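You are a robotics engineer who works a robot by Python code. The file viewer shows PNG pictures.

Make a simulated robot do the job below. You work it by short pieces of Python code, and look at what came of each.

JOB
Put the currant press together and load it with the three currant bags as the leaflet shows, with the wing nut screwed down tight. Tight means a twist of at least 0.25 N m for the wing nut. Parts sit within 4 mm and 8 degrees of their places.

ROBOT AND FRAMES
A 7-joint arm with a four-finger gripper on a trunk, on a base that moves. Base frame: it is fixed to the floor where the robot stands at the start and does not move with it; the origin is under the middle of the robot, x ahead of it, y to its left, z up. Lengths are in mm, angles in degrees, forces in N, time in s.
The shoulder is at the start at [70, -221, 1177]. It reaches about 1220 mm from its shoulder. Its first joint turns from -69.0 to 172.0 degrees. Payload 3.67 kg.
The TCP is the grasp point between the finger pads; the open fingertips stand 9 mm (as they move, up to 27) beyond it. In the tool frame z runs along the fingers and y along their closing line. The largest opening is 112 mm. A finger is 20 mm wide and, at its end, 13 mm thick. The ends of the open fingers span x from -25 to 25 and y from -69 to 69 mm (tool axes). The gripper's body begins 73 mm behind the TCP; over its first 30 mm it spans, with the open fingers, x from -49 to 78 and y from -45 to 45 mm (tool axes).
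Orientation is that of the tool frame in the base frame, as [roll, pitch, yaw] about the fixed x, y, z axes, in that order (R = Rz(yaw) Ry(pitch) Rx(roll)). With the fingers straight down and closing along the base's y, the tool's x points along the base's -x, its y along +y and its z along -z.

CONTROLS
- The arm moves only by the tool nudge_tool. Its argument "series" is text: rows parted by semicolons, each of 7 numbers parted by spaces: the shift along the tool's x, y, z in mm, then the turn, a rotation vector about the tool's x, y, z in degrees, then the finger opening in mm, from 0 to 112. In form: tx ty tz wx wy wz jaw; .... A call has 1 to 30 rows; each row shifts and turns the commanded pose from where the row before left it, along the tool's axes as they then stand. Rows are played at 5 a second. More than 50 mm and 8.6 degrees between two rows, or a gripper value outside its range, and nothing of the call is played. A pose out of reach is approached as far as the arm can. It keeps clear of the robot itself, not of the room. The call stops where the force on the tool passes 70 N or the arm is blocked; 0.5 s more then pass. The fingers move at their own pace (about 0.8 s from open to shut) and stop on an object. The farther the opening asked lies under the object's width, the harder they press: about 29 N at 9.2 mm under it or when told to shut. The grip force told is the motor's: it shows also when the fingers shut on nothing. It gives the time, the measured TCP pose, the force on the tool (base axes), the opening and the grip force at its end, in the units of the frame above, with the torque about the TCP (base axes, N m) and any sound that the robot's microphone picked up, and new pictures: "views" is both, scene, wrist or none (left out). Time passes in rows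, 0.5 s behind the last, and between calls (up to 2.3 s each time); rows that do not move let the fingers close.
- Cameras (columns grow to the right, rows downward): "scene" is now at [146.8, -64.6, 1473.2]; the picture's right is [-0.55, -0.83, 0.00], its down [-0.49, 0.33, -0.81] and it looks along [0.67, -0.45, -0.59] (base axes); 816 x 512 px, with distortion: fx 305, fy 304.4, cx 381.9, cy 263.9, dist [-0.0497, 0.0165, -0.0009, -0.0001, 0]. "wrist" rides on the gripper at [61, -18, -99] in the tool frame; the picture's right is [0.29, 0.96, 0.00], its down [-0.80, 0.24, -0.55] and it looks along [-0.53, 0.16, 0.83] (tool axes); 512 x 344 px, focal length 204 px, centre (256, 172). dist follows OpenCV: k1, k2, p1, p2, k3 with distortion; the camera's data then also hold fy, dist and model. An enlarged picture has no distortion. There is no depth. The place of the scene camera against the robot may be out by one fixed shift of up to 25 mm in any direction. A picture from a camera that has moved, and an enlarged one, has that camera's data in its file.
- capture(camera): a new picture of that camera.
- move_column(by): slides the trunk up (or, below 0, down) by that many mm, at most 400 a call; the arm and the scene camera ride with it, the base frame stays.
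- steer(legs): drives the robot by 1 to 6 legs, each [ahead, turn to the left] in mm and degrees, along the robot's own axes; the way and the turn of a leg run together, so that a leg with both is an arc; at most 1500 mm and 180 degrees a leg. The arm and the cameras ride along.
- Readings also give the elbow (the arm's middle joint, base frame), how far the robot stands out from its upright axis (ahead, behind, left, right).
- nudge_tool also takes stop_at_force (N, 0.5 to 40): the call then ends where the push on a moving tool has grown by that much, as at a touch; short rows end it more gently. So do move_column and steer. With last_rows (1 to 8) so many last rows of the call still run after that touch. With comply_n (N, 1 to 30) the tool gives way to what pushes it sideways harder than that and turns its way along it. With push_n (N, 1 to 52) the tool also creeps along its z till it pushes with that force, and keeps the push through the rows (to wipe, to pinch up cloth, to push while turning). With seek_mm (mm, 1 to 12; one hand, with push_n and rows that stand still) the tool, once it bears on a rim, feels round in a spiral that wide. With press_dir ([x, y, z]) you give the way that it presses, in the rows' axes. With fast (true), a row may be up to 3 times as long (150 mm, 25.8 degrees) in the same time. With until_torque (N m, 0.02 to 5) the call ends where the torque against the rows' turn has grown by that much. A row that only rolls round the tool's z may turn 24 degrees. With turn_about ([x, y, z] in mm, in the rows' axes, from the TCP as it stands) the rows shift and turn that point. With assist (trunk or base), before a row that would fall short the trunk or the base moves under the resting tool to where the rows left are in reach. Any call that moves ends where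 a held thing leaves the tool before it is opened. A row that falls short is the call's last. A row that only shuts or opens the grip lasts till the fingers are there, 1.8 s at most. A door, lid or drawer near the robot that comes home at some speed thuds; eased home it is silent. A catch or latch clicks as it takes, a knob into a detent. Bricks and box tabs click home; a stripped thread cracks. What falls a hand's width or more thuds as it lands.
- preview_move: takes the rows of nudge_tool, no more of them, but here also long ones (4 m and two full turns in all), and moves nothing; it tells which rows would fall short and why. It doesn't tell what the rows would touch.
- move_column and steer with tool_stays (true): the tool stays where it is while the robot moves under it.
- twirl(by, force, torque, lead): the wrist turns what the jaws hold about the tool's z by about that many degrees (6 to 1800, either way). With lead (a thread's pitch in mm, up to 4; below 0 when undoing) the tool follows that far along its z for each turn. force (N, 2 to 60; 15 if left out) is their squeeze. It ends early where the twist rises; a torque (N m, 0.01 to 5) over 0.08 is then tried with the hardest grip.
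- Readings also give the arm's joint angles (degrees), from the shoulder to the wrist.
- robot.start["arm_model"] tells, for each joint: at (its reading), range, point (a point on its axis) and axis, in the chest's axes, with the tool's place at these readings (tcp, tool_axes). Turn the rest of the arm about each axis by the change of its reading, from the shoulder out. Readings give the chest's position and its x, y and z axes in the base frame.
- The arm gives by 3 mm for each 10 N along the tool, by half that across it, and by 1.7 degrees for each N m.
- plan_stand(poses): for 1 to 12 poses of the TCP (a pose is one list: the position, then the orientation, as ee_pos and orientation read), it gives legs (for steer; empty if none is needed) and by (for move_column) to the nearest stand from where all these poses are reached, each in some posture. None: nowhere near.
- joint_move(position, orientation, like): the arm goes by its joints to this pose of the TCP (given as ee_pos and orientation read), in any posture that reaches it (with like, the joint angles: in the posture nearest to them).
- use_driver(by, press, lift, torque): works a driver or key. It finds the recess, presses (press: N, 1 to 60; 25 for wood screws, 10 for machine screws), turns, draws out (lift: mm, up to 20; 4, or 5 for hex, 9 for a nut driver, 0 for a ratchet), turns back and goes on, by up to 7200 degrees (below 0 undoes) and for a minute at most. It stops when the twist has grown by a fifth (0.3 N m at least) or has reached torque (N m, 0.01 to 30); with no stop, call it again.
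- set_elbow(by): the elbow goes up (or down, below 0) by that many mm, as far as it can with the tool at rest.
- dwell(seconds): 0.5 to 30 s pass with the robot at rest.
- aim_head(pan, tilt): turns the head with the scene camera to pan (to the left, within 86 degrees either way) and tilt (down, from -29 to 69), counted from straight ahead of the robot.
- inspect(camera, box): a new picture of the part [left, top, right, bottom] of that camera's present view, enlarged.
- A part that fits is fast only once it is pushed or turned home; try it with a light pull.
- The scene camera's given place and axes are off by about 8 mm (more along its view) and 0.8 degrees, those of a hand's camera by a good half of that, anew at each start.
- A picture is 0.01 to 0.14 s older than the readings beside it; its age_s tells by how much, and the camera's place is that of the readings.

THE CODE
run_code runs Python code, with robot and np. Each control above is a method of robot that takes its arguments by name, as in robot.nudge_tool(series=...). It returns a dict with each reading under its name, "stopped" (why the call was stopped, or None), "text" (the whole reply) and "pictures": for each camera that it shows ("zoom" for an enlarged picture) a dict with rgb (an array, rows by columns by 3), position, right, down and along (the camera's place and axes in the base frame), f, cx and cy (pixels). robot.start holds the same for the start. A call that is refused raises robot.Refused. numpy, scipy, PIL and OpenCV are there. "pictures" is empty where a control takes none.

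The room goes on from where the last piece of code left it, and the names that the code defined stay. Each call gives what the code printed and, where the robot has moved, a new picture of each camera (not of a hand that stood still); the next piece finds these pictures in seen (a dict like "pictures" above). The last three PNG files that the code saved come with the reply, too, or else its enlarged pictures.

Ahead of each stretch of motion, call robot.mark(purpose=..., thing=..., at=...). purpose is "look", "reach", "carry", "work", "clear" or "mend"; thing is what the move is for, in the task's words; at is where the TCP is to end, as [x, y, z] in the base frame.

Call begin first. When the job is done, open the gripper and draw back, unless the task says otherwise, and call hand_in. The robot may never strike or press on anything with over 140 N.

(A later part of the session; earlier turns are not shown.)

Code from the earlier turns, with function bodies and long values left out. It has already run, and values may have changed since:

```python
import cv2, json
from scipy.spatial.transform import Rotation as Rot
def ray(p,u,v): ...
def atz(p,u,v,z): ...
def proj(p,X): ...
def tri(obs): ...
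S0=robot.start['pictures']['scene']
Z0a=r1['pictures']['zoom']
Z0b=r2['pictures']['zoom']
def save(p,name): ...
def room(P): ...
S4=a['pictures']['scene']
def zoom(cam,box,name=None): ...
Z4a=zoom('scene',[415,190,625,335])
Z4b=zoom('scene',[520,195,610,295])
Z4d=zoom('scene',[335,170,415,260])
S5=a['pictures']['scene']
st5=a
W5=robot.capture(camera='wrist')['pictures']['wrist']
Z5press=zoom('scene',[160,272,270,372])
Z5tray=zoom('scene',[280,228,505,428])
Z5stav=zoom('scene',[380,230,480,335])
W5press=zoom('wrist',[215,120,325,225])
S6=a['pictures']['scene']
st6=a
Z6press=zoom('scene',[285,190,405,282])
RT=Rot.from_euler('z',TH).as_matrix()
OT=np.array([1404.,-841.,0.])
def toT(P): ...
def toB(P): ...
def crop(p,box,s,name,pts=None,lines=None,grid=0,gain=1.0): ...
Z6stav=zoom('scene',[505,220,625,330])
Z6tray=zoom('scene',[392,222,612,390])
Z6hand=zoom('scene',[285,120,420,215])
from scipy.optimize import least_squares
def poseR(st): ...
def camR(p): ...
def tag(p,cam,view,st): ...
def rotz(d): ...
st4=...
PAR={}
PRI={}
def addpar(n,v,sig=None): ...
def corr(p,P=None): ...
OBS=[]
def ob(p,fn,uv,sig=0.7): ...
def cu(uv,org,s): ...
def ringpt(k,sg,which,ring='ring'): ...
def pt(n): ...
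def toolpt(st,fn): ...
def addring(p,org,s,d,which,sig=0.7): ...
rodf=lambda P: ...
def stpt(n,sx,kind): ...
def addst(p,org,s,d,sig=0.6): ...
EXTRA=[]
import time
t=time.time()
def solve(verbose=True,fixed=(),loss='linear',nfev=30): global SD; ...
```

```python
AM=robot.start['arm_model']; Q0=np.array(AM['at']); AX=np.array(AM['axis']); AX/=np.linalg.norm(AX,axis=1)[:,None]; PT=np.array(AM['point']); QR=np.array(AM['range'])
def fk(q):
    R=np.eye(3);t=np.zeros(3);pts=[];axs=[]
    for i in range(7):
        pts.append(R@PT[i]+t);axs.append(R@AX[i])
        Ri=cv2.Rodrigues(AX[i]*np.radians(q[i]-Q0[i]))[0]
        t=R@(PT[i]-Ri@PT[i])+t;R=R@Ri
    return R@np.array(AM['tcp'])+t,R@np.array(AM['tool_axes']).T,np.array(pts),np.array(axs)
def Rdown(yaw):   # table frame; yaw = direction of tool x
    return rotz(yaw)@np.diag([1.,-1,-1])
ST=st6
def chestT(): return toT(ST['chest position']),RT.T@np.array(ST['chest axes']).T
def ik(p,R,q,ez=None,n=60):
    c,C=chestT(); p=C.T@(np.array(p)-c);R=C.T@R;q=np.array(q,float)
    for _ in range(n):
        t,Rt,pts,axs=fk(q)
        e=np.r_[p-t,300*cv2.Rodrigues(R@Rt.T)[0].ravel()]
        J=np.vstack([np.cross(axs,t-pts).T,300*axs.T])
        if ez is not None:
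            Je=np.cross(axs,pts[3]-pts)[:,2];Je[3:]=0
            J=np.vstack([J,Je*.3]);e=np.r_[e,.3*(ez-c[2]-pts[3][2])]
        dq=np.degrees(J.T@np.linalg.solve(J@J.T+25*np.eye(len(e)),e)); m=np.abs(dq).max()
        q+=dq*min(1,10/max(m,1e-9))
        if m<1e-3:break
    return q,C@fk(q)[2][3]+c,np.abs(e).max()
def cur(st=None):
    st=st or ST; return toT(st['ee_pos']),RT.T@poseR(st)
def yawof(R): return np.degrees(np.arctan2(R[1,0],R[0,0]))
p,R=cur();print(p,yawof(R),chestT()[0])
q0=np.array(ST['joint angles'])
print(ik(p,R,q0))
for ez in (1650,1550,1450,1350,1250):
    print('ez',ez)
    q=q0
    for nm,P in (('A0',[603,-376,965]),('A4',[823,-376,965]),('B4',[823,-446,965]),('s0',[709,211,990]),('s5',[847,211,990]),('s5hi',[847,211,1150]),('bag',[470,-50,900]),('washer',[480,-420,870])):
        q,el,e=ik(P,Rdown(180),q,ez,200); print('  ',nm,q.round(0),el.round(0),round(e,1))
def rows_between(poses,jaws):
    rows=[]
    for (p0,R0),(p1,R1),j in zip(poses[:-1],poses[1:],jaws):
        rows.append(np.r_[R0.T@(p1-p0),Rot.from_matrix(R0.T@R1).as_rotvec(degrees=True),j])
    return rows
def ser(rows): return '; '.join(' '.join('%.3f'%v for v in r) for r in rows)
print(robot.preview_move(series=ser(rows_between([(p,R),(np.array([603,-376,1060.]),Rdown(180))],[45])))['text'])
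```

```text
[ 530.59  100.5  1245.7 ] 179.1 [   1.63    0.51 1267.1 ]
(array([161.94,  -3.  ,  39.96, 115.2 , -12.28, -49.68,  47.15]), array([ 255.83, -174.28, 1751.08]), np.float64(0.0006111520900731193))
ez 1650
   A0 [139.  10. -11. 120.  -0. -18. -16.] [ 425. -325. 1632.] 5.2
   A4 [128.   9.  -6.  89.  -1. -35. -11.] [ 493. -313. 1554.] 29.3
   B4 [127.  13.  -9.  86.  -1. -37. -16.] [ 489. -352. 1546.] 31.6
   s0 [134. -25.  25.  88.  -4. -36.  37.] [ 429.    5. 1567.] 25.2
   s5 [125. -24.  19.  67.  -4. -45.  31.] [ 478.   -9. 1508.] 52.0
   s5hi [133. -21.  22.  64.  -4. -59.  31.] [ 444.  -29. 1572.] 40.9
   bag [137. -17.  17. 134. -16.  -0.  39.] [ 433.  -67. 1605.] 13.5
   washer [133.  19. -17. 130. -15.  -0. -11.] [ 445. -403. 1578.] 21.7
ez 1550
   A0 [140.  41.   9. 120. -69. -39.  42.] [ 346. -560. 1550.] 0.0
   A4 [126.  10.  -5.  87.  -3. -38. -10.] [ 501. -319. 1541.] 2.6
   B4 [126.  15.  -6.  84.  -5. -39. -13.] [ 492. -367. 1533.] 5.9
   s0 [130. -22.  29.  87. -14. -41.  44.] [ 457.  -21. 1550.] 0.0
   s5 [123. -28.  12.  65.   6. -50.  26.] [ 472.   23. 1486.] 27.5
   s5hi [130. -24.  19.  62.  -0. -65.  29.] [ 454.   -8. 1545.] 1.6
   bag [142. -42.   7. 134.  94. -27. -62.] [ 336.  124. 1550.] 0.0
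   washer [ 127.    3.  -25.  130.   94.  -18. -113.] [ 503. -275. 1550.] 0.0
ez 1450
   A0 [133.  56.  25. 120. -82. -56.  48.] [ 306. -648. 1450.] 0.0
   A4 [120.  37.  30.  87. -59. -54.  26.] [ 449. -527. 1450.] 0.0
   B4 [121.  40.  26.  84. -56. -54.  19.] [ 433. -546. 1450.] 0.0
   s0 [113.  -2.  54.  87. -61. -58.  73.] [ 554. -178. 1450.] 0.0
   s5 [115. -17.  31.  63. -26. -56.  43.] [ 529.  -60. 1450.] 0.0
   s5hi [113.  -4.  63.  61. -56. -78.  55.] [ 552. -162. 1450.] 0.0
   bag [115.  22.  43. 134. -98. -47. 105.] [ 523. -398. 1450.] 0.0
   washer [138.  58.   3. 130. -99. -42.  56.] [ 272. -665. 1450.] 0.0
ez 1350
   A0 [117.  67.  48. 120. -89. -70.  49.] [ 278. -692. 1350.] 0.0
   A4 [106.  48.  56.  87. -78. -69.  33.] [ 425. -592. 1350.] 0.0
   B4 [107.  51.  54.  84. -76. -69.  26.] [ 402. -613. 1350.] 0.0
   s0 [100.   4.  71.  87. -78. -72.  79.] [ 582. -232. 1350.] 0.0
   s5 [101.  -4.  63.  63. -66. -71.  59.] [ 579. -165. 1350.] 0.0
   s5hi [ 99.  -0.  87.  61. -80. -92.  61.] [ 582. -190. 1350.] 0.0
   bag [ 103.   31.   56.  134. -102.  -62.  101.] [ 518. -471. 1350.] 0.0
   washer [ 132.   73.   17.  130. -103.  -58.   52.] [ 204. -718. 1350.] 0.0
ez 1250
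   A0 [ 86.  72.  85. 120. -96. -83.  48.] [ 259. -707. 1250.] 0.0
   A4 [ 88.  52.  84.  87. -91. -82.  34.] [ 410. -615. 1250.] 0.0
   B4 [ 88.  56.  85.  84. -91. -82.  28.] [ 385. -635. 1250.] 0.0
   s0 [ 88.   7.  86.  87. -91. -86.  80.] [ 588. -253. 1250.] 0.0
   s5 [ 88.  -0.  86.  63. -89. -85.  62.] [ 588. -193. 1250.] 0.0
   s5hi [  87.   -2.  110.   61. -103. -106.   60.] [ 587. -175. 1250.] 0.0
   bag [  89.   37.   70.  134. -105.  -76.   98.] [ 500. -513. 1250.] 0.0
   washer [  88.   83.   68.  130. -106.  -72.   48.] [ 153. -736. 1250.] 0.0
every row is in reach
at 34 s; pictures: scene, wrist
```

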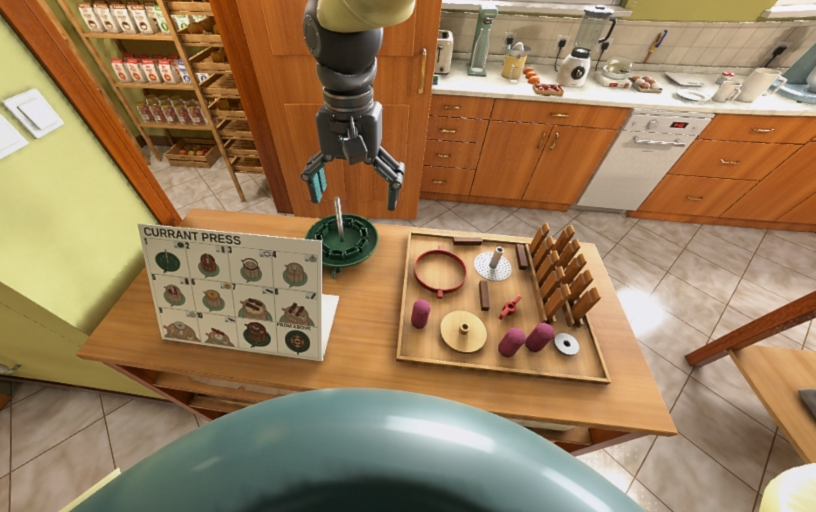

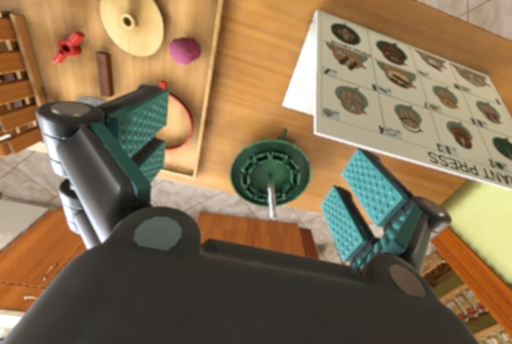

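```python
from scipy.spatial.transform import Slerp
def tipz(w): return -77.2+np.sqrt(54.6**2-(w/2+11.7-27.5)**2)+49.3
CMD=[cur()[0].copy(),cur()[1].copy()]; YAW=yawof(CMD[1]); JAW=112.
LOG=[]
def upd(a):
    global ST
    ST=a; return a
def plan(wps,v=46,w=8.2,blend=40,ramp=True):
    """wps: (pos,yaw,jaw[,tiltvec in table frame]) ; yaw is unwrapped; returns poses and jaws"""
    t0=Rot.from_matrix(CMD[1]@Rdown(YAW).T).as_rotvec(degrees=True)
    K=[np.r_[CMD[0],YAW,JAW,t0]]
    for wp in wps:
        K.append(np.r_[np.array(wp[0],float),K[-1][3] if wp[1] is None else wp[1],K[-1][4] if wp[2] is None else wp[2],wp[3] if len(wp)>3 else np.zeros(3)])
    K=np.array(K)
    def cost(d): 
        d=np.atleast_2d(d); return np.maximum(np.linalg.norm(d[:,:3],axis=1)/v,np.sqrt((d[:,3]+d[:,7])**2+d[:,5]**2+d[:,6]**2)/w)
    D=[K[0]]
    for i in range(1,len(K)-1):
        a,b,c=K[i-1],K[i],K[i+1]; la=max(np.linalg.norm((b-a)[:3]),1e-6); lc=max(np.linalg.norm((c-b)[:3]),1e-6)
        bl=blend[i-1] if np.ndim(blend) else blend
        s=b+(a-b)*min(.5,bl/la); e=b+(c-b)*min(.5,bl/lc)
        for t in np.linspace(0,1,15): D.append((1-t)**2*s+2*t*(1-t)*b+t*t*e)
    D.append(K[-1]); D=np.array(D)
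    S=np.r_[0,np.cumsum(cost(np.diff(D,axis=0))+1e-6)]; L=S[-1]
    n=max(1,int(np.ceil(L)))
    wts=np.ones(n)
    if ramp and L>1.0:
        n=int(np.ceil(L+1.0)); wts=np.ones(n); wts[0]=.5; wts[-1]=.5
    s=np.cumsum(wts)/wts.sum()*L
    P=np.stack([np.interp(s,S,D[:,j]) for j in range(8)],1)
    poses=[(x[:3],Rot.from_rotvec(x[5:8],degrees=True).as_matrix()@Rdown(x[3])) for x in P]
    return poses,list(P[:,4]),list(P[:,3])
def report(a,tgt=None):
    p,R=cur(a); tl=Rot.from_matrix(R@Rdown(yawof(R)).T).as_rotvec(degrees=True)
    print('t%.0f p'%a['time_s'],p.round(1),'err',(p-tgt).round(1) if tgt is not None else '','yaw %.1f'%yawof(R),'tilt',tl[:2].round(1),'F',(RT.T@np.array(a['wrist_force'])).round(1),'T',(RT.T@np.array(a['torque'])).round(2),'w %.1f gf %.1f'%(a['grip_width'],a['grip_force']),'q',np.round(a['joint angles']).astype(int),'STOP:'+str(a['stopped']) if a['stopped'] else '')
    known=('time_s','ee_pos','orientation','wrist_force','torque','grip_width','grip_force','joint angles','elbow','trunk travel','robot x','stands out','chest','head pan')
    ex=[l for l in a['text'].split('\n') if not l.startswith(known)]
    if ex: print('   ',ex)
def resync(a):
    global YAW
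    p,R=cur(a); CMD[0]=p;CMD[1]=R; YAW=YAW+((yawof(R)-YAW+180)%360-180)
def play(poses,jaws,yaws,hold=0,quiet=False,**kw):
    global YAW,JAW
    poses=list(poses)+[poses[-1]]*hold; jaws=list(jaws)+[jaws[-1]]*hold; yaws=list(yaws)+[yaws[-1]]*hold
    while poses:
        n=min(30,len(poses))
        rows=rows_between([tuple(CMD)]+poses[:n],jaws[:n])
        a=upd(robot.nudge_tool(series=ser(rows),**kw))
        tgt=poses[n-1][0]
        CMD[0],CMD[1]=poses[n-1][0].copy(),poses[n-1][1].copy();YAW=yaws[n-1];JAW=jaws[n-1]
        if not quiet or a['stopped']: report(a,tgt)
        LOG.append(a['text'])
        if a['stopped'] or kw.get('push_n') or kw.get('comply_n') or np.linalg.norm(cur(a)[0]-tgt)>6:
            y=YAW; resync(a); return a
        poses,jaws,yaws=poses[n:],jaws[n:],yaws[n:]
    return a
def go(wps,v=46,w=8.2,blend=40,hold=0,ramp=True,**kw):
    return play(*plan(wps,v,w,blend,ramp),hold=hold,**kw)
def grip(j,**kw):
    return play([tuple(CMD)],[j],[YAW],**kw)
def mark(purpose,thing,P): robot.mark(purpose=purpose,thing=thing,at=[float(round(x)) for x in toB(P)])
VN=[10]
def shot(cam,center=None,size=None,P=None,half=None):
    """tagged picture; zoom round table-frame point P"""
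    full=tag(robot.capture(camera=cam)['pictures'][cam],cam[0],cam[0]+'%.0f'%(ST['time_s']*10),ST)
    if P is None and center is None: return full
    q=corr(full)
    if P is not None:
        center=proj(q,P)[0]
        if size is None: size=2*half*full['f']/((np.array(P)-q['position'])@q['along'])
    H,W=full['rgb'].shape[:2]; hw=size/2*W/H; hh=size/2
    cx=np.clip(center[0],hw,W-hw);cy=np.clip(center[1],hh,H-hh)
    return tag(zoom(cam,[cx-hw,cy-hh,cx+hw,cy+hh]),cam[0],full['view'],ST)
def stave_c(n):
    x,y,yw=PAR[n]; return np.array([x,y-PAR['sd'][2]/2])
c=stave_c('A0')
mark('reach','first stave',[c[0]-3,c[1],957])
a=go([([c[0]-20,c[1]+60,1110],180.4,44),([c[0]-3,c[1],1080],180.4,42),([c[0]-3,c[1],1010],180.4,42)],blend=60)
print(toT(a['elbow']),a['trunk travel left (down, up)'])
```

```text
t37 p [ 599.  -375.2 1008.7] err [-0.6  1.  -1.3] yaw -179.8 tilt [ 0.2 -0.1] F [0.5 0.6 0.5] T [-0.    0.03 -0.02] w 41.9 gf 0.0 q [147  25  -3 122 -43 -28  22] 
    ["joints allow a turn about the tool's z of: [240.0, -220.0]"]
[ 353.89 -449.41 1642.4 ] [-715.0, 125.0]
at 37 s; pictures: scene, wrist
```

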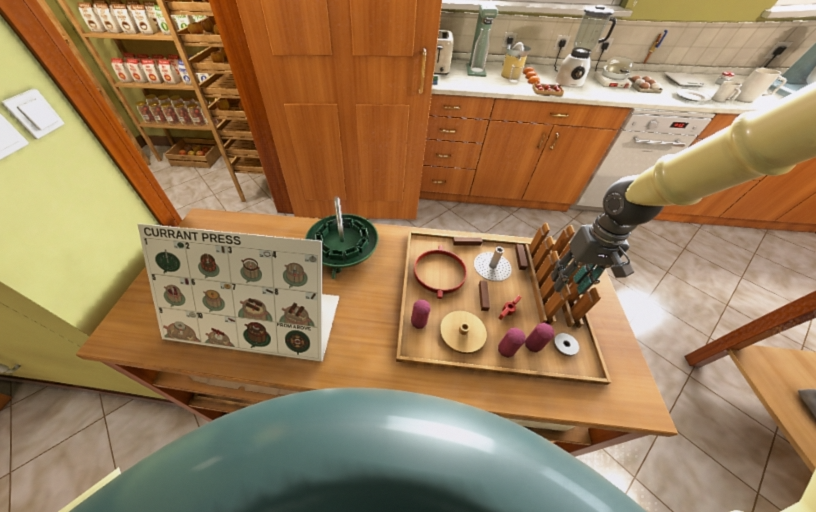

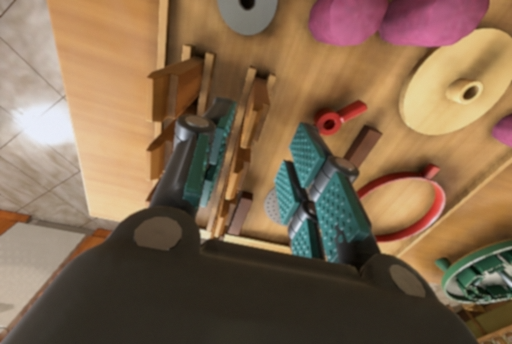

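```python
def box_lines(c,R,lo,hi):
    V=np.array([[x,y,z] for x in (lo[0],hi[0]) for y in (lo[1],hi[1]) for z in (lo[2],hi[2])])@R.T+c
    E=[(0,1),(2,3),(4,5),(6,7),(0,2),(1,3),(4,6),(5,7),(0,4),(1,5),(2,6),(3,7)]
    return [V[[i,j]] for i,j in E]
def stave_pts(n): return [stpt(n,sx,k)(PAR) for sx in(-1,1) for k in('sh','top')]
def finger_pts(st=None):
    st=st or ST; p,R=cur(st); w=st['grip_width']
    return [p+R@np.array([x,s*w/2,tipz(w)]) for x in(-24.5,-5.5,5.5,24.5) for s in(-1,1)]
def over(p,name,pts=None,lines=None,s=2,gain=1.3,box=None,grid=50):
    q=corr(p);H,W=p['rgb'].shape[:2]
    crop(p,box or [0,0,W,H],s,name,pts=None if pts is None else proj(q,pts),lines=None if lines is None else [proj(q,L) for L in lines],grid=grid,gain=gain)
W7=shot('wrist',center=(230,130),size=190); Z7=shot('scene',P=[600,-376,1000],half=100)
pts=sum([stave_pts(n) for n in ('A0','B0','A1','B1')],[])+finger_pts()
over(W7,'a.png',pts); over(Z7,'b.png',pts,box=[150,0,700,510])
W7b=shot('wrist',center=(400,100),size=200); over(W7b,'c.png')
```

```text
at 37 s; pictures: a.png, b.png, c.png
```

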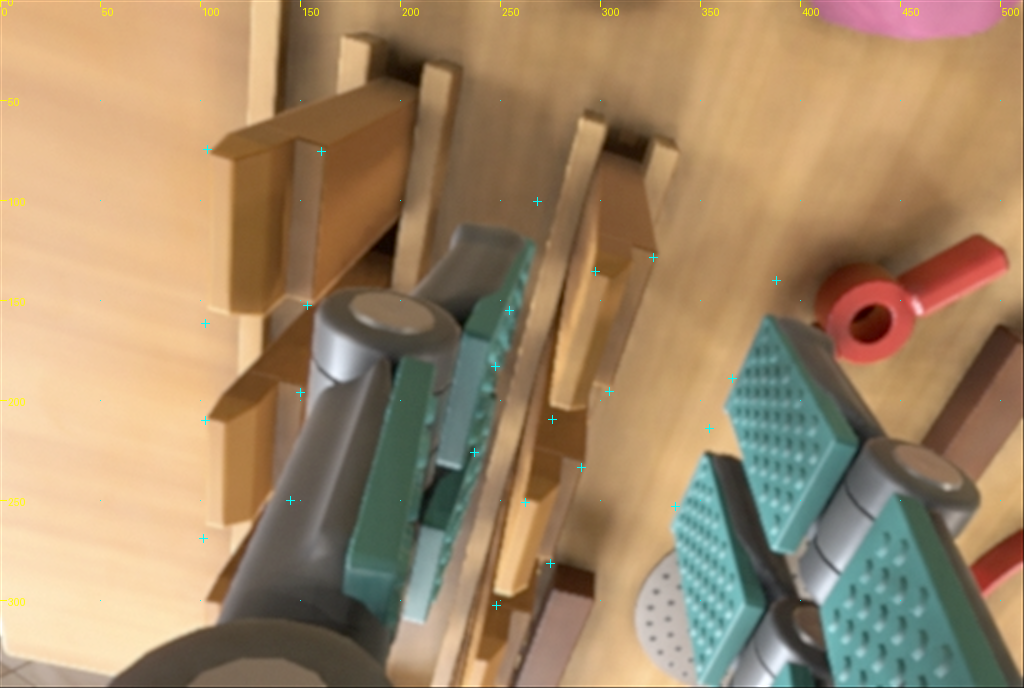

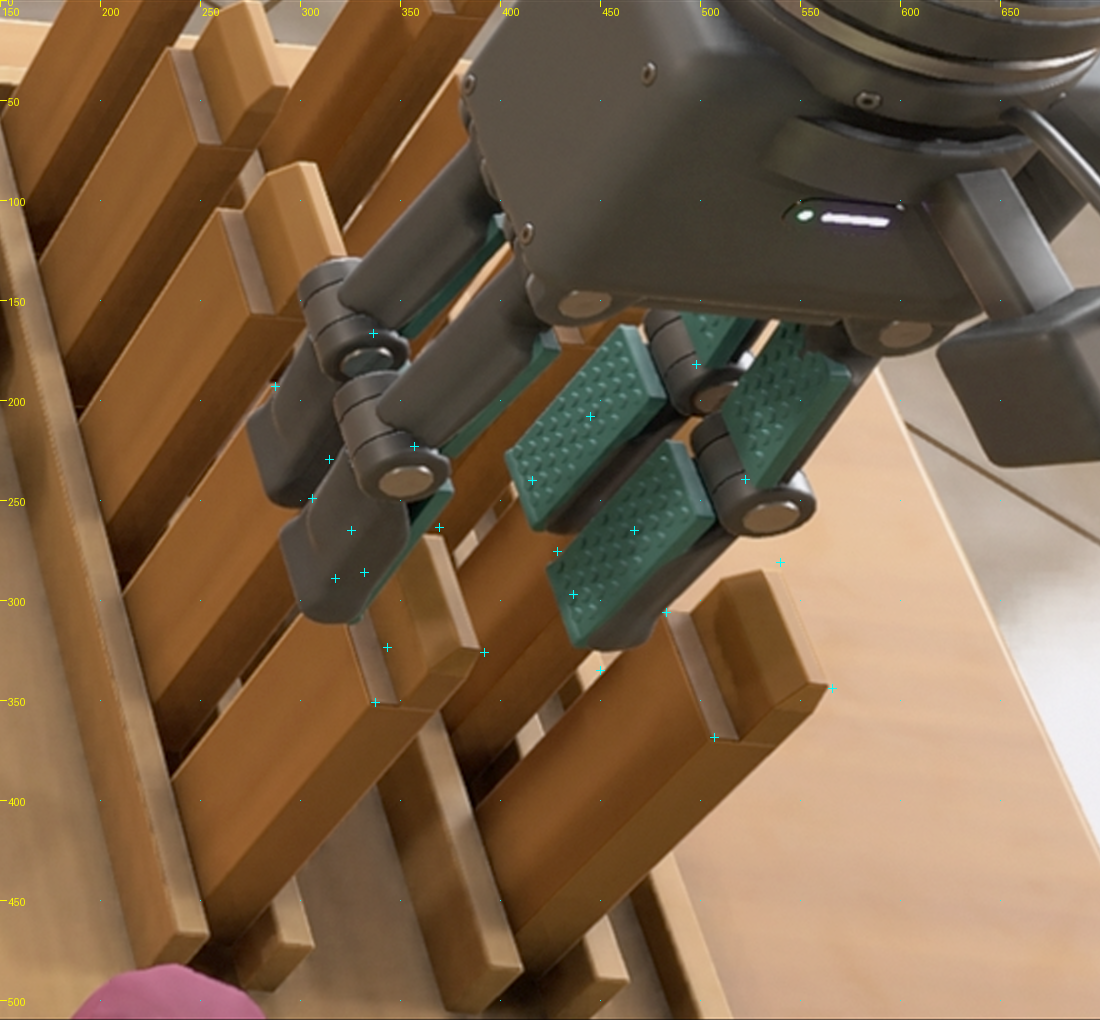

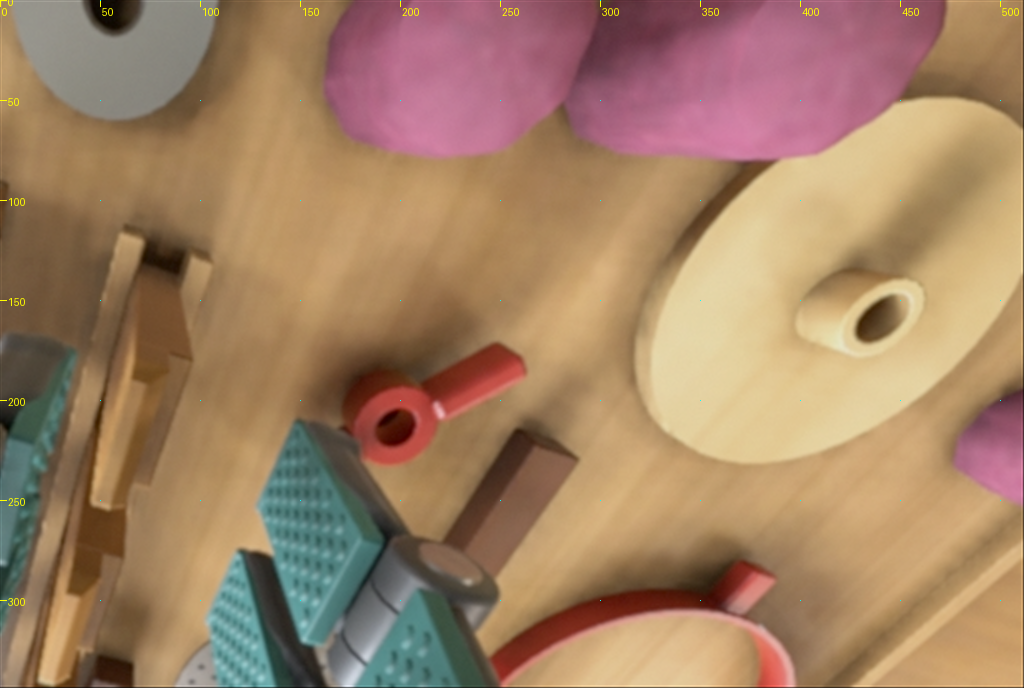

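```python
st7=ST
OBS[:]=[o for o in OBS if not (o[0] is Z6hand and o[3]==3)]
del PAR['tip'];del PRI['tip']
addpar('pad',[5.5,24.5,9,36],[2,2,2,10])   # x1,x2,z tip (open),pad length
addpar('padw',[0.],0.4)
def knuckle(P,w,sg):
    kx,ky,kz=P['kn'];bx,by,bz=P['bp'];L=np.hypot(ky-by,kz-bz);y=ky-(112.1-w)/2
    return np.array([kx,sg*y,bz+np.sqrt(L*L-(y-by)**2)])
def padc(P,w,sg,ix,up=0):
    x=np.sign(ix)*P['pad'][abs(ix)-1]
    return np.array([x,sg*(w/2+P['padw'][0]),knuckle(P,w,1)[2]-P['kn'][2]+P['pad'][2]-up*P['pad'][3]])
def hob(p,kind,args,uv,sig=1.0):
    w=p['st']['grip_width']
    f={'kn':lambda P:knuckle(P,w,*args),'pad':lambda P:padc(P,w,*args),'bp':lambda P:P['bp']*[1,args[0],1]}[kind]
    if p['cam']=='w':
        # camera rigid in the tool: use nominal tool-frame camera
        q=dict(p); key='_tool'
        if key not in p:
            Rt=poseR(p['st']); q['view']='tool'
            q['position']=toB(np.array([61.,-18,-99])); Rc=RT@WRC
            q['right'],q['down'],q['along']=Rc.T; p[key]=q
        ob(p[key],f,uv,sig); PRI['Vtool']=(np.zeros(6),np.array([.4,.4,.4,.05,.05,.05]))
    else: ob(p,toolpt(p['st'],f),uv,sig)
WRC=poseR(robot.start).T@camR(robot.start['pictures']['wrist'])
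for s_,w_ in ((robot.start,robot.start['pictures']['wrist']),(st5,W5),(st7,W7)): print((np.array(w_['position'])-s_['ee_pos'])@poseR(s_),Rot.from_matrix(WRC.T@poseR(s_).T@camR(w_)).as_rotvec(degrees=True))
for ix,sg,uv in ((2,1,(231,447)),(1,1,(248,407)),(-1,1,(256,389)),(-2,1,(273,352)),(2,-1,(597,486))): hob(Z6hand,'pad',(sg,ix),uv,2)
c2=lambda uv:cu(uv,(150,0),2); c0=lambda uv:cu(uv,(0,0),2)
hob(Z7,'kn',(1,),c2((406,481)));hob(Z7,'kn',(-1,),c2((772,517)));hob(Z7,'bp',(1,),c2((584,303)));hob(Z7,'bp',(-1,),c2((906,334)))
for ix,up,uv in ((2,0,(580,648)),(1,0,(547,568)),(-1,0,(538,531)),(-2,0,(506,455)),(1,1,(672,440)),(2,1,(703,520)),(-2,1,(620,326)),(-1,1,(651,404))): hob(Z7,'pad',(-1,ix,up),c2(uv))
hob(W7,'kn',(-1,),c0((393,311)));hob(W7,'kn',(1,),c0((927,467)))
for ix,up,uv in ((2,0,(769,316)),(1,0,(725,407)),(-1,0,(708,453)),(-2,0,(671,523)),(2,1,(841,445)),(1,1,(778,551)),(-1,1,(746,604)),(-2,1,(703,684))): hob(W7,'pad',(1,ix,up),c0(uv))
hob(W7,'pad',(-1,2,0),c0((535,240)))
hob(W5,'bp',(-1,),(158,232.5),1);hob(W5,'bp',(1,),(405.5,277),1);hob(W5,'kn',(-1,),(70,109),1)
hob(W5,'pad',(1,2,0),(358,149),1);hob(W5,'pad',(1,1,0),(341,174),1);hob(W5,'pad',(-1,2,0),(168,91),1)
addst(W7,(0,0),2,dict(A0=((655,250),(613,389)),B0=((326,145),(314,303))),1.0)
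for n,sx,uv in (('A0',1,(551,404)),('B0',-1,(211,152)),('B1',-1,(208,417)),('B1',1,(207,524))): ob(W7,stpt(n,sx,'top'),c0(uv),1.5)
addst(Z7,(150,0),2,dict(A0=((376,705),None),B0=((714,740),(667,611)),A2=((253,314),(219,210)),A3=((201,144),(169,50))))
solve()
def showpar(*ns):
    for n in ns or PAR: print(n,PAR[n],SD[n])
showpar()
```

```text
[ 60.5 -17.1 -99. ] [0. 0. 0.]
[  61.27  -19.33 -100.17] [-0.02  0.11  0.02]
[  61.44  -19.28 -100.48] [ 0.09 -0.09 -0.21]
8 ['v6 n33 rms0.78 max3.4', 'w5 n38 rms0.53 max1.5', 'v0 n21 rms0.79 max2.7', 'v5 n1 rms1.33 max1.9', 'v4 n1 rms0.52 max0.7', 'v6 n24 rms0.90 max3.9', 'v4 n24 rms0.44 max1.1', 'v0 n25 rms0.68 max3.3', 'v5 n22 rms0.50 max1.2', 'v6 n9 rms1.70 max4.2', 's372 n19 rms1.21 max2.7', 'tool n11 rms1.64 max3.3', 'tool n6 rms1.18 max2.6', 'w372 n8 rms2.02 max4.2']
s_dt [ -0.27   6.2  -19.79] [2.16 3.95 4.3 ]
s_dr [-0.01  0.11 -0.37] [0.07 0.08 0.06]
s_dc [-4.04 -3.75  2.73] [1.91 2.21 5.69]
w_dt [-1.69  1.6  -1.58] [0.47 1.05 1.54]
w_dr [-0.2   0.26 -0.53] [0.11 0.1  0.09]
ring [773.33 210.42 894.3  180.31] [0.96 0.57 1.91 0.08]
so [79.84 19.75] [0.15 0.09]
si [59.69 14.67] [0.14 0.09]
Vv6 [ 0.14  0.24  0.13 -0.04 -0.02  0.01] [0.46 0.47 0.43 0.05 0.05 0.05]
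Vw5 [-0.89 -0.05 -0.19 -0.08  0.   -0.02] [0.5  0.46 0.47 0.07 0.07 0.07]
Vv0 [11.33  1.07 -0.72  0.08 -0.05 -0.16] [1.59 1.23 0.74 0.07 0.07 0.07]
rodz [1038.41] [1.88]
Vv5 [ 0.47 -0.05  0.47  0.    0.08  0.  ] [0.49 0.47 0.46 0.05 0.06 0.05]
Vv4 [ 1.   -0.61 -0.06 -0.02 -0.05  0.02] [0.99 1.05 0.77 0.06 0.06 0.06]
sd [ 32.84 948.33  12.72 969.47 845.79] [0.12 1.86 0.14 1.85 1.95]
A0 [ 595.51 -372.24    1.02] [0.53 0.41 0.35]
B0 [ 595.92 -442.39    0.18] [0.54 0.5  0.31]
A1 [ 650.77 -371.95    1.09] [0.61 0.43 0.45]
B1 [ 651.03 -442.13    0.18] [0.62 0.51 0.42]
A2 [ 706.17 -371.62    0.87] [0.65 0.43 0.39]
B2 [ 706.21 -442.01    0.29] [0.68 0.51 0.47]
A3 [ 761.35 -371.37    0.93] [0.72 0.46 0.4 ]
B3 [ 761.43 -441.52   -0.02] [0.74 0.53 0.47]
A4 [ 816.79 -371.51   -0.1 ] [0.79 0.49 0.45]
B4 [ 816.9  -441.36   -0.1 ] [0.8  0.55 0.46]
kn [ 25.25  69.41 -37.99] [0.32 0.17 1.78]
bp [ 25.    28.48 -75.31] [0.38 0.16 1.77]
pad [ 5.07 24.45  9.78 45.74] [0.15 0.16 1.74 0.27]
padw [1.] [0.19]
Vs372 [-0.23 -0.13 -0.4   0.01 -0.01  0.04] [0.47 0.48 0.48 0.05 0.05 0.06]
Vtool [-0.26  0.73 -0.31  0.03  0.   -0.  ] [0.36 0.36 0.37 0.05 0.05 0.05]
Vw372 [-0.25 -0.22 -0.23 -0.01  0.01  0.02] [0.38 0.43 0.44 0.08 0.08 0.08]
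at 37 s; pictures: none, as the robot has not moved
```

```python
addpar('s_db',[0,0,0],[12,12,0.1])
def corr(p,P=None):
    P=P or PAR
    R=camR(p);c=p['cam'];pos=np.array(p['position'],float)+R@P[c+'_dt']
    if c=='s': pos=pos+p['chest']@P['s_dc']+P['s_db']
    dr=P[c+'_dr']
    v=P.get('V'+p['view'])
    if v is not None: pos=pos+v[:3]; dr=dr+v[3:]
    R=R@cv2.Rodrigues(np.radians(dr))[0]
    q=dict(p); q['position']=(pos-OT)@RT; R=RT.T@R
    q['right'],q['down'],q['along']=R.T; q['cx']=p['cx']-.5;q['cy']=p['cy']-.5
    return q
_ob_old=ob
def ob(p,fn,uv,sig=0.7):
    addpar('V'+p['view'],np.zeros(6),[1.5,1.5,1,.12,.12,.12] if p['view'] in('v0','v4') else [.7,.7,.7,.1,.1,.1])
    OBS.append((p,fn,np.array(uv,float),sig))
for n in PRI:
    if n.startswith('V') and n not in('Vv0','Vv4','Vtool'): PRI[n]=(np.zeros(6),np.array([.7,.7,.7,.1,.1,.1]))
solve();showpar()
def resid(view=None,pic=None):
    for p,fn,uv,s in OBS:
        if p['view']==view or p is pic: print(uv.round(1),(proj(corr(p),fn(PAR))[0]-uv).round(1),end=' | ')
    print()
resid('tool');resid('w372');resid('s372');resid(pic=Z6hand)
```

```text
5 ['v6 n33 rms0.77 max3.4', 'w5 n38 rms0.51 max1.4', 'v0 n21 rms0.80 max2.9', 'v5 n1 rms0.94 max1.3', 'v4 n1 rms0.17 max0.2', 'v6 n24 rms0.89 max3.8', 'v4 n24 rms0.45 max1.2', 'v0 n25 rms0.65 max3.2', 'v5 n22 rms0.51 max1.2', 'v6 n9 rms1.70 max3.9', 's372 n19 rms1.17 max2.8', 'tool n11 rms1.64 max3.3', 'tool n6 rms1.13 max2.4', 'w372 n8 rms2.04 max4.3']
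s_dt [  1.27   3.35 -16.04] [2.38 3.93 4.48]
s_dr [ 0.01  0.09 -0.37] [0.08 0.08 0.07]
s_dc [-0.89  0.92  3.43] [2.51 2.66 5.61]
w_dt [-1.61  1.38 -2.12] [0.47 1.06 1.55]
w_dr [-0.12  0.2  -0.51] [0.12 0.11 0.1 ]
ring [771.74 209.88 895.9  180.31] [1.19 0.6  1.99 0.08]
so [79.64 19.7 ] [0.17 0.09]
si [59.53 14.63] [0.15 0.1 ]
Vv6 [ 0.34  0.27  0.6  -0.04 -0.01  0.01] [0.63 0.64 0.57 0.06 0.06 0.06]
Vw5 [-1.09 -0.14 -0.19 -0.09  0.01 -0.04] [0.66 0.61 0.62 0.09 0.08 0.09]
Vv0 [ 0.34  0.18 -0.97  0.06  0.05 -0.19] [1.48 1.48 0.78 0.07 0.08 0.07]
rodz [1039.8] [1.93]
Vv5 [ 0.12 -0.4   0.41 -0.   -0.02  0.04] [0.65 0.66 0.6  0.06 0.07 0.06]
Vv4 [-0.66  1.18 -0.06 -0.01 -0.04  0.02] [1.1  1.17 0.78 0.06 0.07 0.06]
sd [ 32.77 949.6   12.72 970.66 847.44] [0.12 1.92 0.14 1.92 2.04]
A0 [ 594.41 -371.63    0.98] [0.68 0.52 0.35]
B0 [ 594.8  -441.6     0.18] [0.68 0.62 0.31]
A1 [ 649.53 -371.33    1.08] [0.77 0.54 0.45]
B1 [ 649.77 -441.34    0.17] [0.78 0.64 0.42]
A2 [ 704.84 -371.02    0.85] [0.84 0.55 0.39]
B2 [ 704.87 -441.24    0.29] [0.85 0.65 0.47]
A3 [ 759.91 -370.79    0.91] [0.92 0.58 0.4 ]
B3 [ 759.99 -440.76   -0.02] [0.93 0.66 0.47]
A4 [ 815.24 -370.94   -0.13] [1.01 0.61 0.45]
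B4 [ 815.33 -440.61   -0.13] [1.01 0.69 0.46]
kn [ 25.44  69.45 -38.14] [0.33 0.17 1.78]
bp [ 25.17  28.46 -75.45] [0.39 0.17 1.78]
pad [ 5.09 24.51  9.84 45.73] [0.15 0.17 1.74 0.28]
padw [1.12] [0.19]
Vs372 [-0.37 -0.17 -0.51  0.01  0.03  0.03] [0.64 0.65 0.65 0.06 0.07 0.07]
Vtool [-0.03  0.59 -0.16  0.02 -0.   -0.01] [0.37 0.37 0.37 0.05 0.05 0.05]
Vw372 [-0.31 -0.82 -0.19 -0.02  0.02  0.03] [0.47 0.61 0.57 0.09 0.1  0.09]
s_db [ 8.8  -0.06  0.  ] [1.27 1.31 0.1 ]
[196.5 155.5] [0.5 1.2] | [463.5 233.5] [ 0.7 -0.3] | [384.5 158. ] [ 0.3 -0.8] | [362.5 203.5] [ 1.6 -0.2] | [354.  226.5] [ 0.4 -1.6] | [335.5 261.5] [2.2 0.6] | [420.5 222.5] [-3.3 -2.9] | [389.  275.5] [-3.   0.6] | [373. 302.] [-1.1 -0.4] | [351.5 342. ] [-3.   1.9] | [267.5 120. ] [-1.4  0.1] | [158.  232.5] [ 1.4 -0.5] | [405.5 277. ] [0.5 2.4] | [ 70. 109.] [0.4 0.1] | [358. 149.] [ 1.1 -0.6] | [341. 174.] [ 1.5 -0.5] | [168.  91.] [-1.3 -1.1] | 
[327.5 125. ] [0.1 1.2] | [306.5 194.5] [-0.9 -1.9] | [163.   72.5] [0.2 1.4] | [157.  151.5] [-1.  -1.3] | [275.5 202. ] [1.8 4.3] | [105.5  76. ] [ 1.4 -3.9] | [104.  208.5] [ 0.9 -1.7] | [103.5 262. ] [0.5 3.7] | 
[353.  240.5] [0.3 0.8] | [536.  258.5] [-0.2  1.1] | [442.  151.5] [-1.1  0.6] | [603. 167.] [0.2 0.8] | [440. 324.] [-0.9 -0.3] | [423.5 284. ] [1.8 1.6] | [419.  265.5] [-0.7  0.7] | [403.  227.5] [2.3 2.5] | [486. 220.] [-2.5 -1. ] | [501.5 260. ] [-2.4 -2.1] | [460. 163.] [ 0.8 -0.6] | [475.5 202. ] [ 0.1 -2.8] | [338.  352.5] [-0.  -0.5] | [507. 370.] [ 0.5 -0.8] | [483.5 305.5] [-0.2  1. ] | [276.5 157. ] [ 0.2 -0.2] | [259.5 105. ] [0.4 0.3] | [250.5  72. ] [-0.3 -0. ] | [234.5  25. ] [ 0.3 -0.2] | 
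[159. 310.] [0.9 0.7] | [641. 355.] [ 2.  -1.2] | [282. 203.] [ 0.7 -0.6] | [491. 220.] [ 2.8 -0.2] | [231. 447.] [-2.1 -0.5] | [248. 407.] [-2.1  0.8] | [256. 389.] [-1.5 -0.7] | [273. 352.] [-2.7  0.4] | [597. 486.] [-0.5 -3.9] |
at 37 s; pictures: none, as the robot has not moved
```

```python
addpar('tw',[29.],5)
def stpt(n,sx,kind):
    def f(P):
        x,y,yw=P[n]; w,zs,t,zt,zb=P['sd']
        if kind=='top': w=P['tw'][0]
        dy,z={'sh':(0,zs),'top':(-t,zt),'bo':(0,zb),'bi':(-t,zb)}[kind]
        A=np.radians(yw); return np.array([x+sx*w/2*np.cos(A)-dy*np.sin(A),y+sx*w/2*np.sin(A)+dy*np.cos(A),z])
    return f
for i,o in enumerate(OBS):
    fn=o[1]
    if fn.__closure__ and set(fn.__code__.co_freevars)=={'kind','n','sx'}:
        d={k:c.cell_contents for k,c in zip(fn.__code__.co_freevars,fn.__closure__)}
        OBS[i]=(o[0],stpt(d['n'],d['sx'],d['kind']),o[2],o[3])
solve();showpar('sd','tw','A0','ring','w_dt','w_dr','pad')
c=stave_c('A0');print(c)
ZG=PAR['sd'][3]-11.5
mark('reach','first stave',[c[0]-3,c[1],ZG])
a=go([([c[0]-3,c[1],1000],180.4,40),([c[0]-3,c[1],ZG],180.4,34)],v=25,blend=10)
a=grip(0)
W8=shot('wrist',center=(250,170),size=170); Z8=shot('scene',P=[600,-376,960],half=100)
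pts=sum([stave_pts(n) for n in ('A0','B0','A1','B1')],[])+finger_pts()
over(W8,'a.png',pts); over(Z8,'b.png',pts,box=[150,0,700,510])
```

```text
4 ['v6 n33 rms0.77 max3.4', 'w5 n38 rms0.51 max1.4', 'v0 n21 rms0.80 max2.8', 'v5 n1 rms1.08 max1.5', 'v4 n1 rms0.25 max0.3', 'v6 n24 rms0.43 max1.3', 'v4 n24 rms0.41 max1.3', 'v0 n25 rms0.62 max3.5', 'v5 n22 rms0.51 max1.4', 'v6 n9 rms1.70 max3.9', 's372 n19 rms1.17 max2.8', 'tool n11 rms1.63 max3.3', 'tool n6 rms1.13 max2.4', 'w372 n8 rms0.80 max1.8']
sd [ 32.94 949.98  13.4  969.98 847.82] [0.12 1.92 0.15 1.91 2.03]
tw [29.66] [0.33]
A0 [ 594.18 -371.34    1.3 ] [0.67 0.52 0.34]
ring [771.59 209.82 895.98 180.3 ] [1.19 0.59 1.99 0.08]
w_dt [-1.63  1.42 -2.06] [0.47 1.06 1.55]
w_dr [-0.09  0.21 -0.51] [0.12 0.11 0.1 ]
pad [ 5.09 24.51  9.85 45.74] [0.15 0.17 1.74 0.28]
[ 594.18 -378.04]
t39 p [ 590.5 -376.   959.1] err [-0.7  2.   0.6] yaw -179.7 tilt [0.2 0. ] F [ 0.4  0.4 -0.1] T [-0.01 -0.   -0.04] w 34.3 gf 0.0 q [141  24  -4 122 -44 -22  23] 
    ["joints allow a turn about the tool's z of: [250.0, -220.0]"]
t39 p [ 590.6 -375.7  958.8] err [-0.6  2.4  0.3] yaw -179.7 tilt [0.1 0. ] F [ 0.2 -0.6  0.1] T [-0.13 -0.03  0.01] w 13.8 gf 28.6 q [141  23  -4 122 -44 -22  23] 
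    ['mean force: [-0.08, 0.26, 0.11]', "joints allow a turn about the tool's z of: [250.0, -220.0]"]
at 39 s; pictures: scene, wrist, a.png, b.png
```

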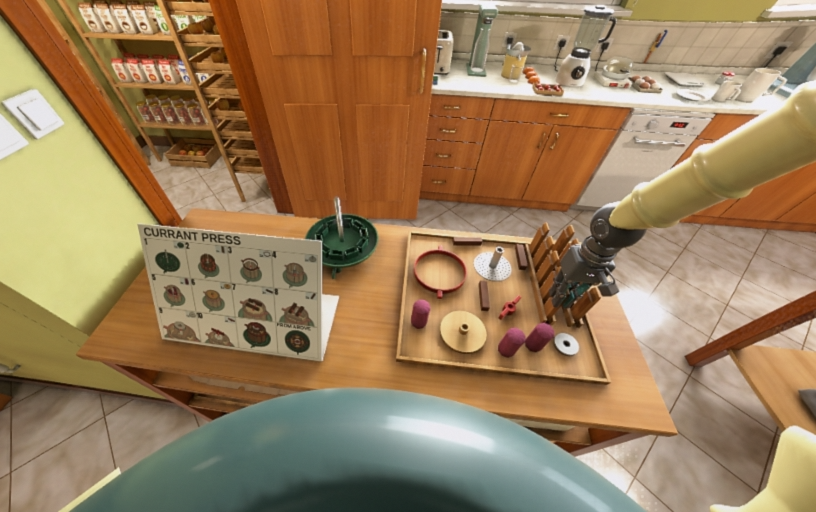

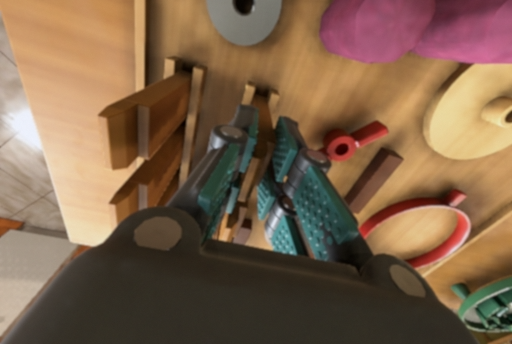

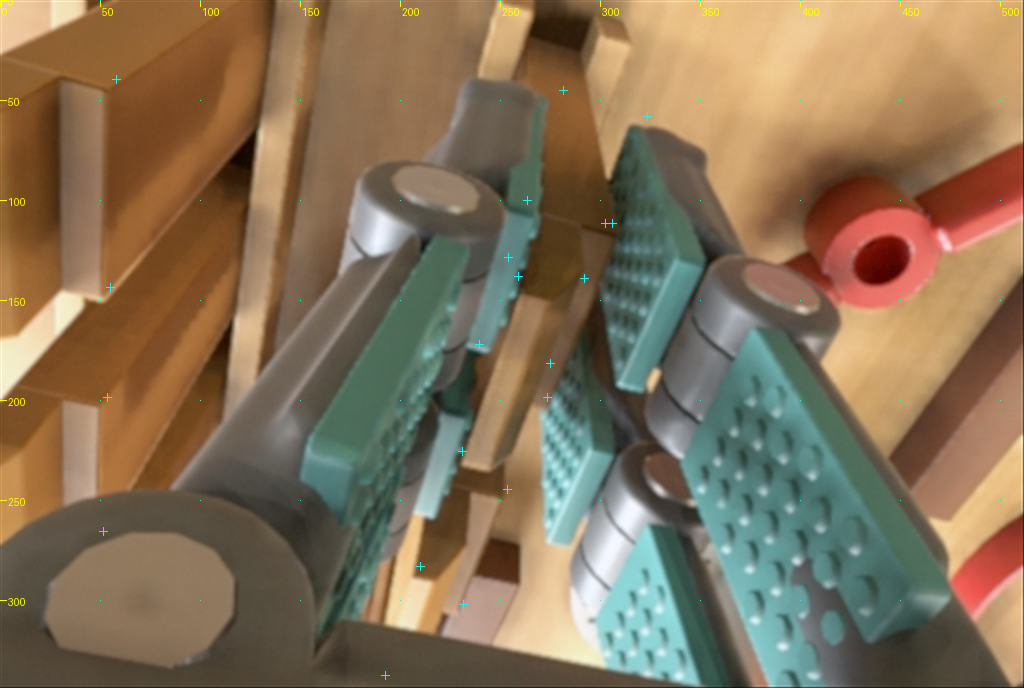

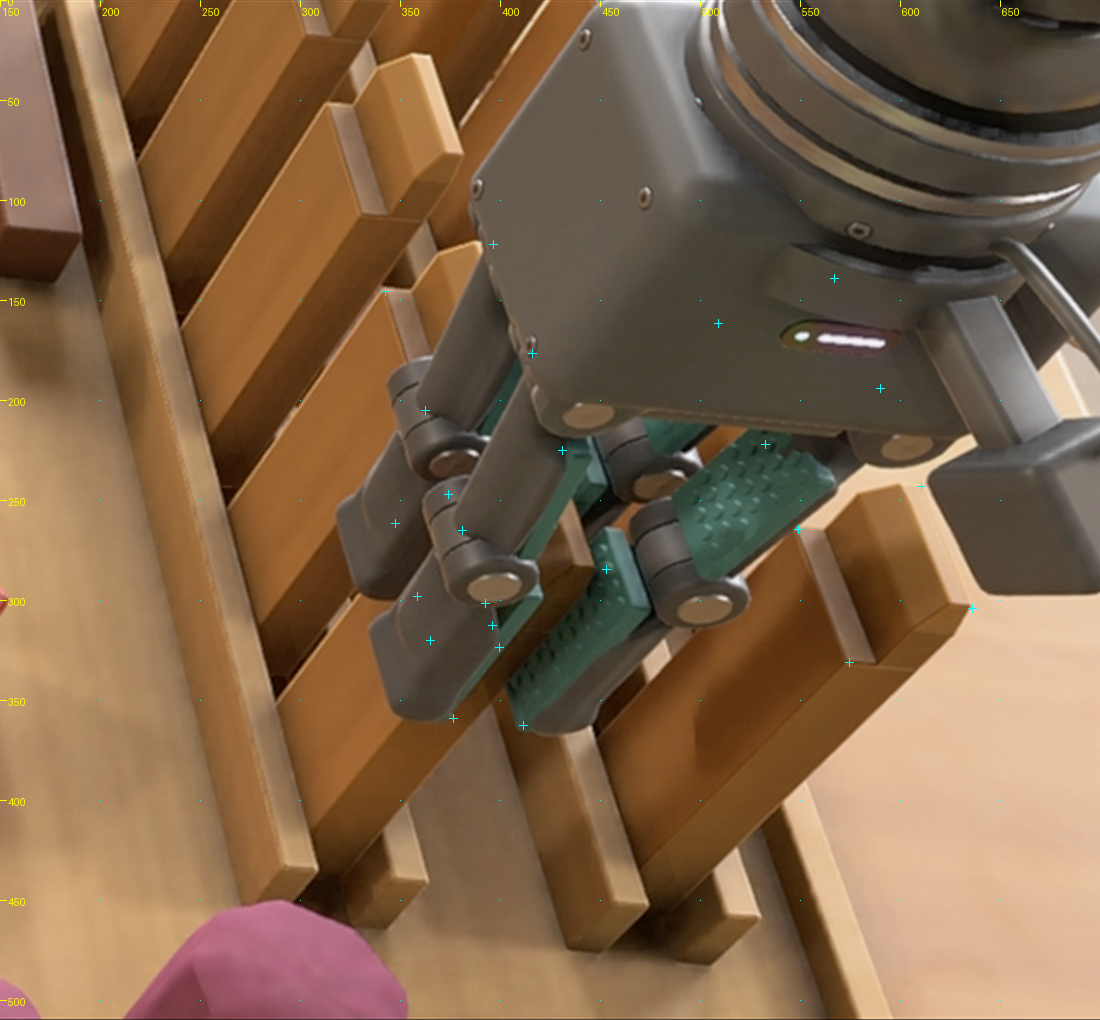

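```python
RS=69.4
def sock(k,z,dx=3.,dr=0.):
    cx,cy,_,ph=PAR['ring'];A=np.radians(ph+36*k); n=np.array([np.cos(A),np.sin(A)]);t=np.array([-n[1],n[0]])
    xy=np.array([cx,cy])+(RS+dr)*n+dx*t
    return np.array([xy[0],xy[1],z])
def sockyaw(k,first=4):
    kk=(k-first)%10
    return PAR['ring'][3]+36*first+90-360+36*kk
print(sockyaw(4),sockyaw(3))
k=4; p0=CMD[0].copy()
mark('carry','first stave',sock(k,988))
a=go([([p0[0],p0[1],1010],180.4,0),([p0[0]+10,p0[1]+25,1085],172,0),(sock(k,1085)+[-10,-25,0],sockyaw(k)+5,0),(sock(k,1050),sockyaw(k),0),(sock(k,1018),sockyaw(k),0)],blend=[20,40,40,15])
def ring_pts(): return [ringpt(k,s,w)(PAR) for k in range(10) for s in(-1,1) for w in('so','si')]+[rodf(PAR)]
def held_lines(st=None,dx=-3,L=111):
    p,R=cur(st); return box_lines(p,R,[dx-16.4,-6.8,L-102],[dx+16.4,6.8,L])
W9=shot('wrist',P=sock(k,896,0,-25),half=60); Z9=shot('scene',P=sock(k,960,0,-35),half=105)
over(W9,'a.png',ring_pts(),held_lines(),gain=1.6); over(Z9,'b.png',ring_pts()+finger_pts(),held_lines(),box=[150,0,700,510],gain=1.5)
```

```text
54.301939059442304 378.3019390594423
t44 p [ 827.3  172.3 1019.2] err [-2.4  0.5  1.2] yaw 54.4 tilt [ 0.1 -0.2] F [ 0.2 -0.5 -0.5] T [ 0.04 -0.02  0.01] w 13.8 gf 28.6 q [125 -21  20  72  -7 -51 157] 
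    ["joints allow a turn about the tool's z of: [0.0, -360.0]"]
at 44 s; pictures: scene, wrist, a.png, b.png
```

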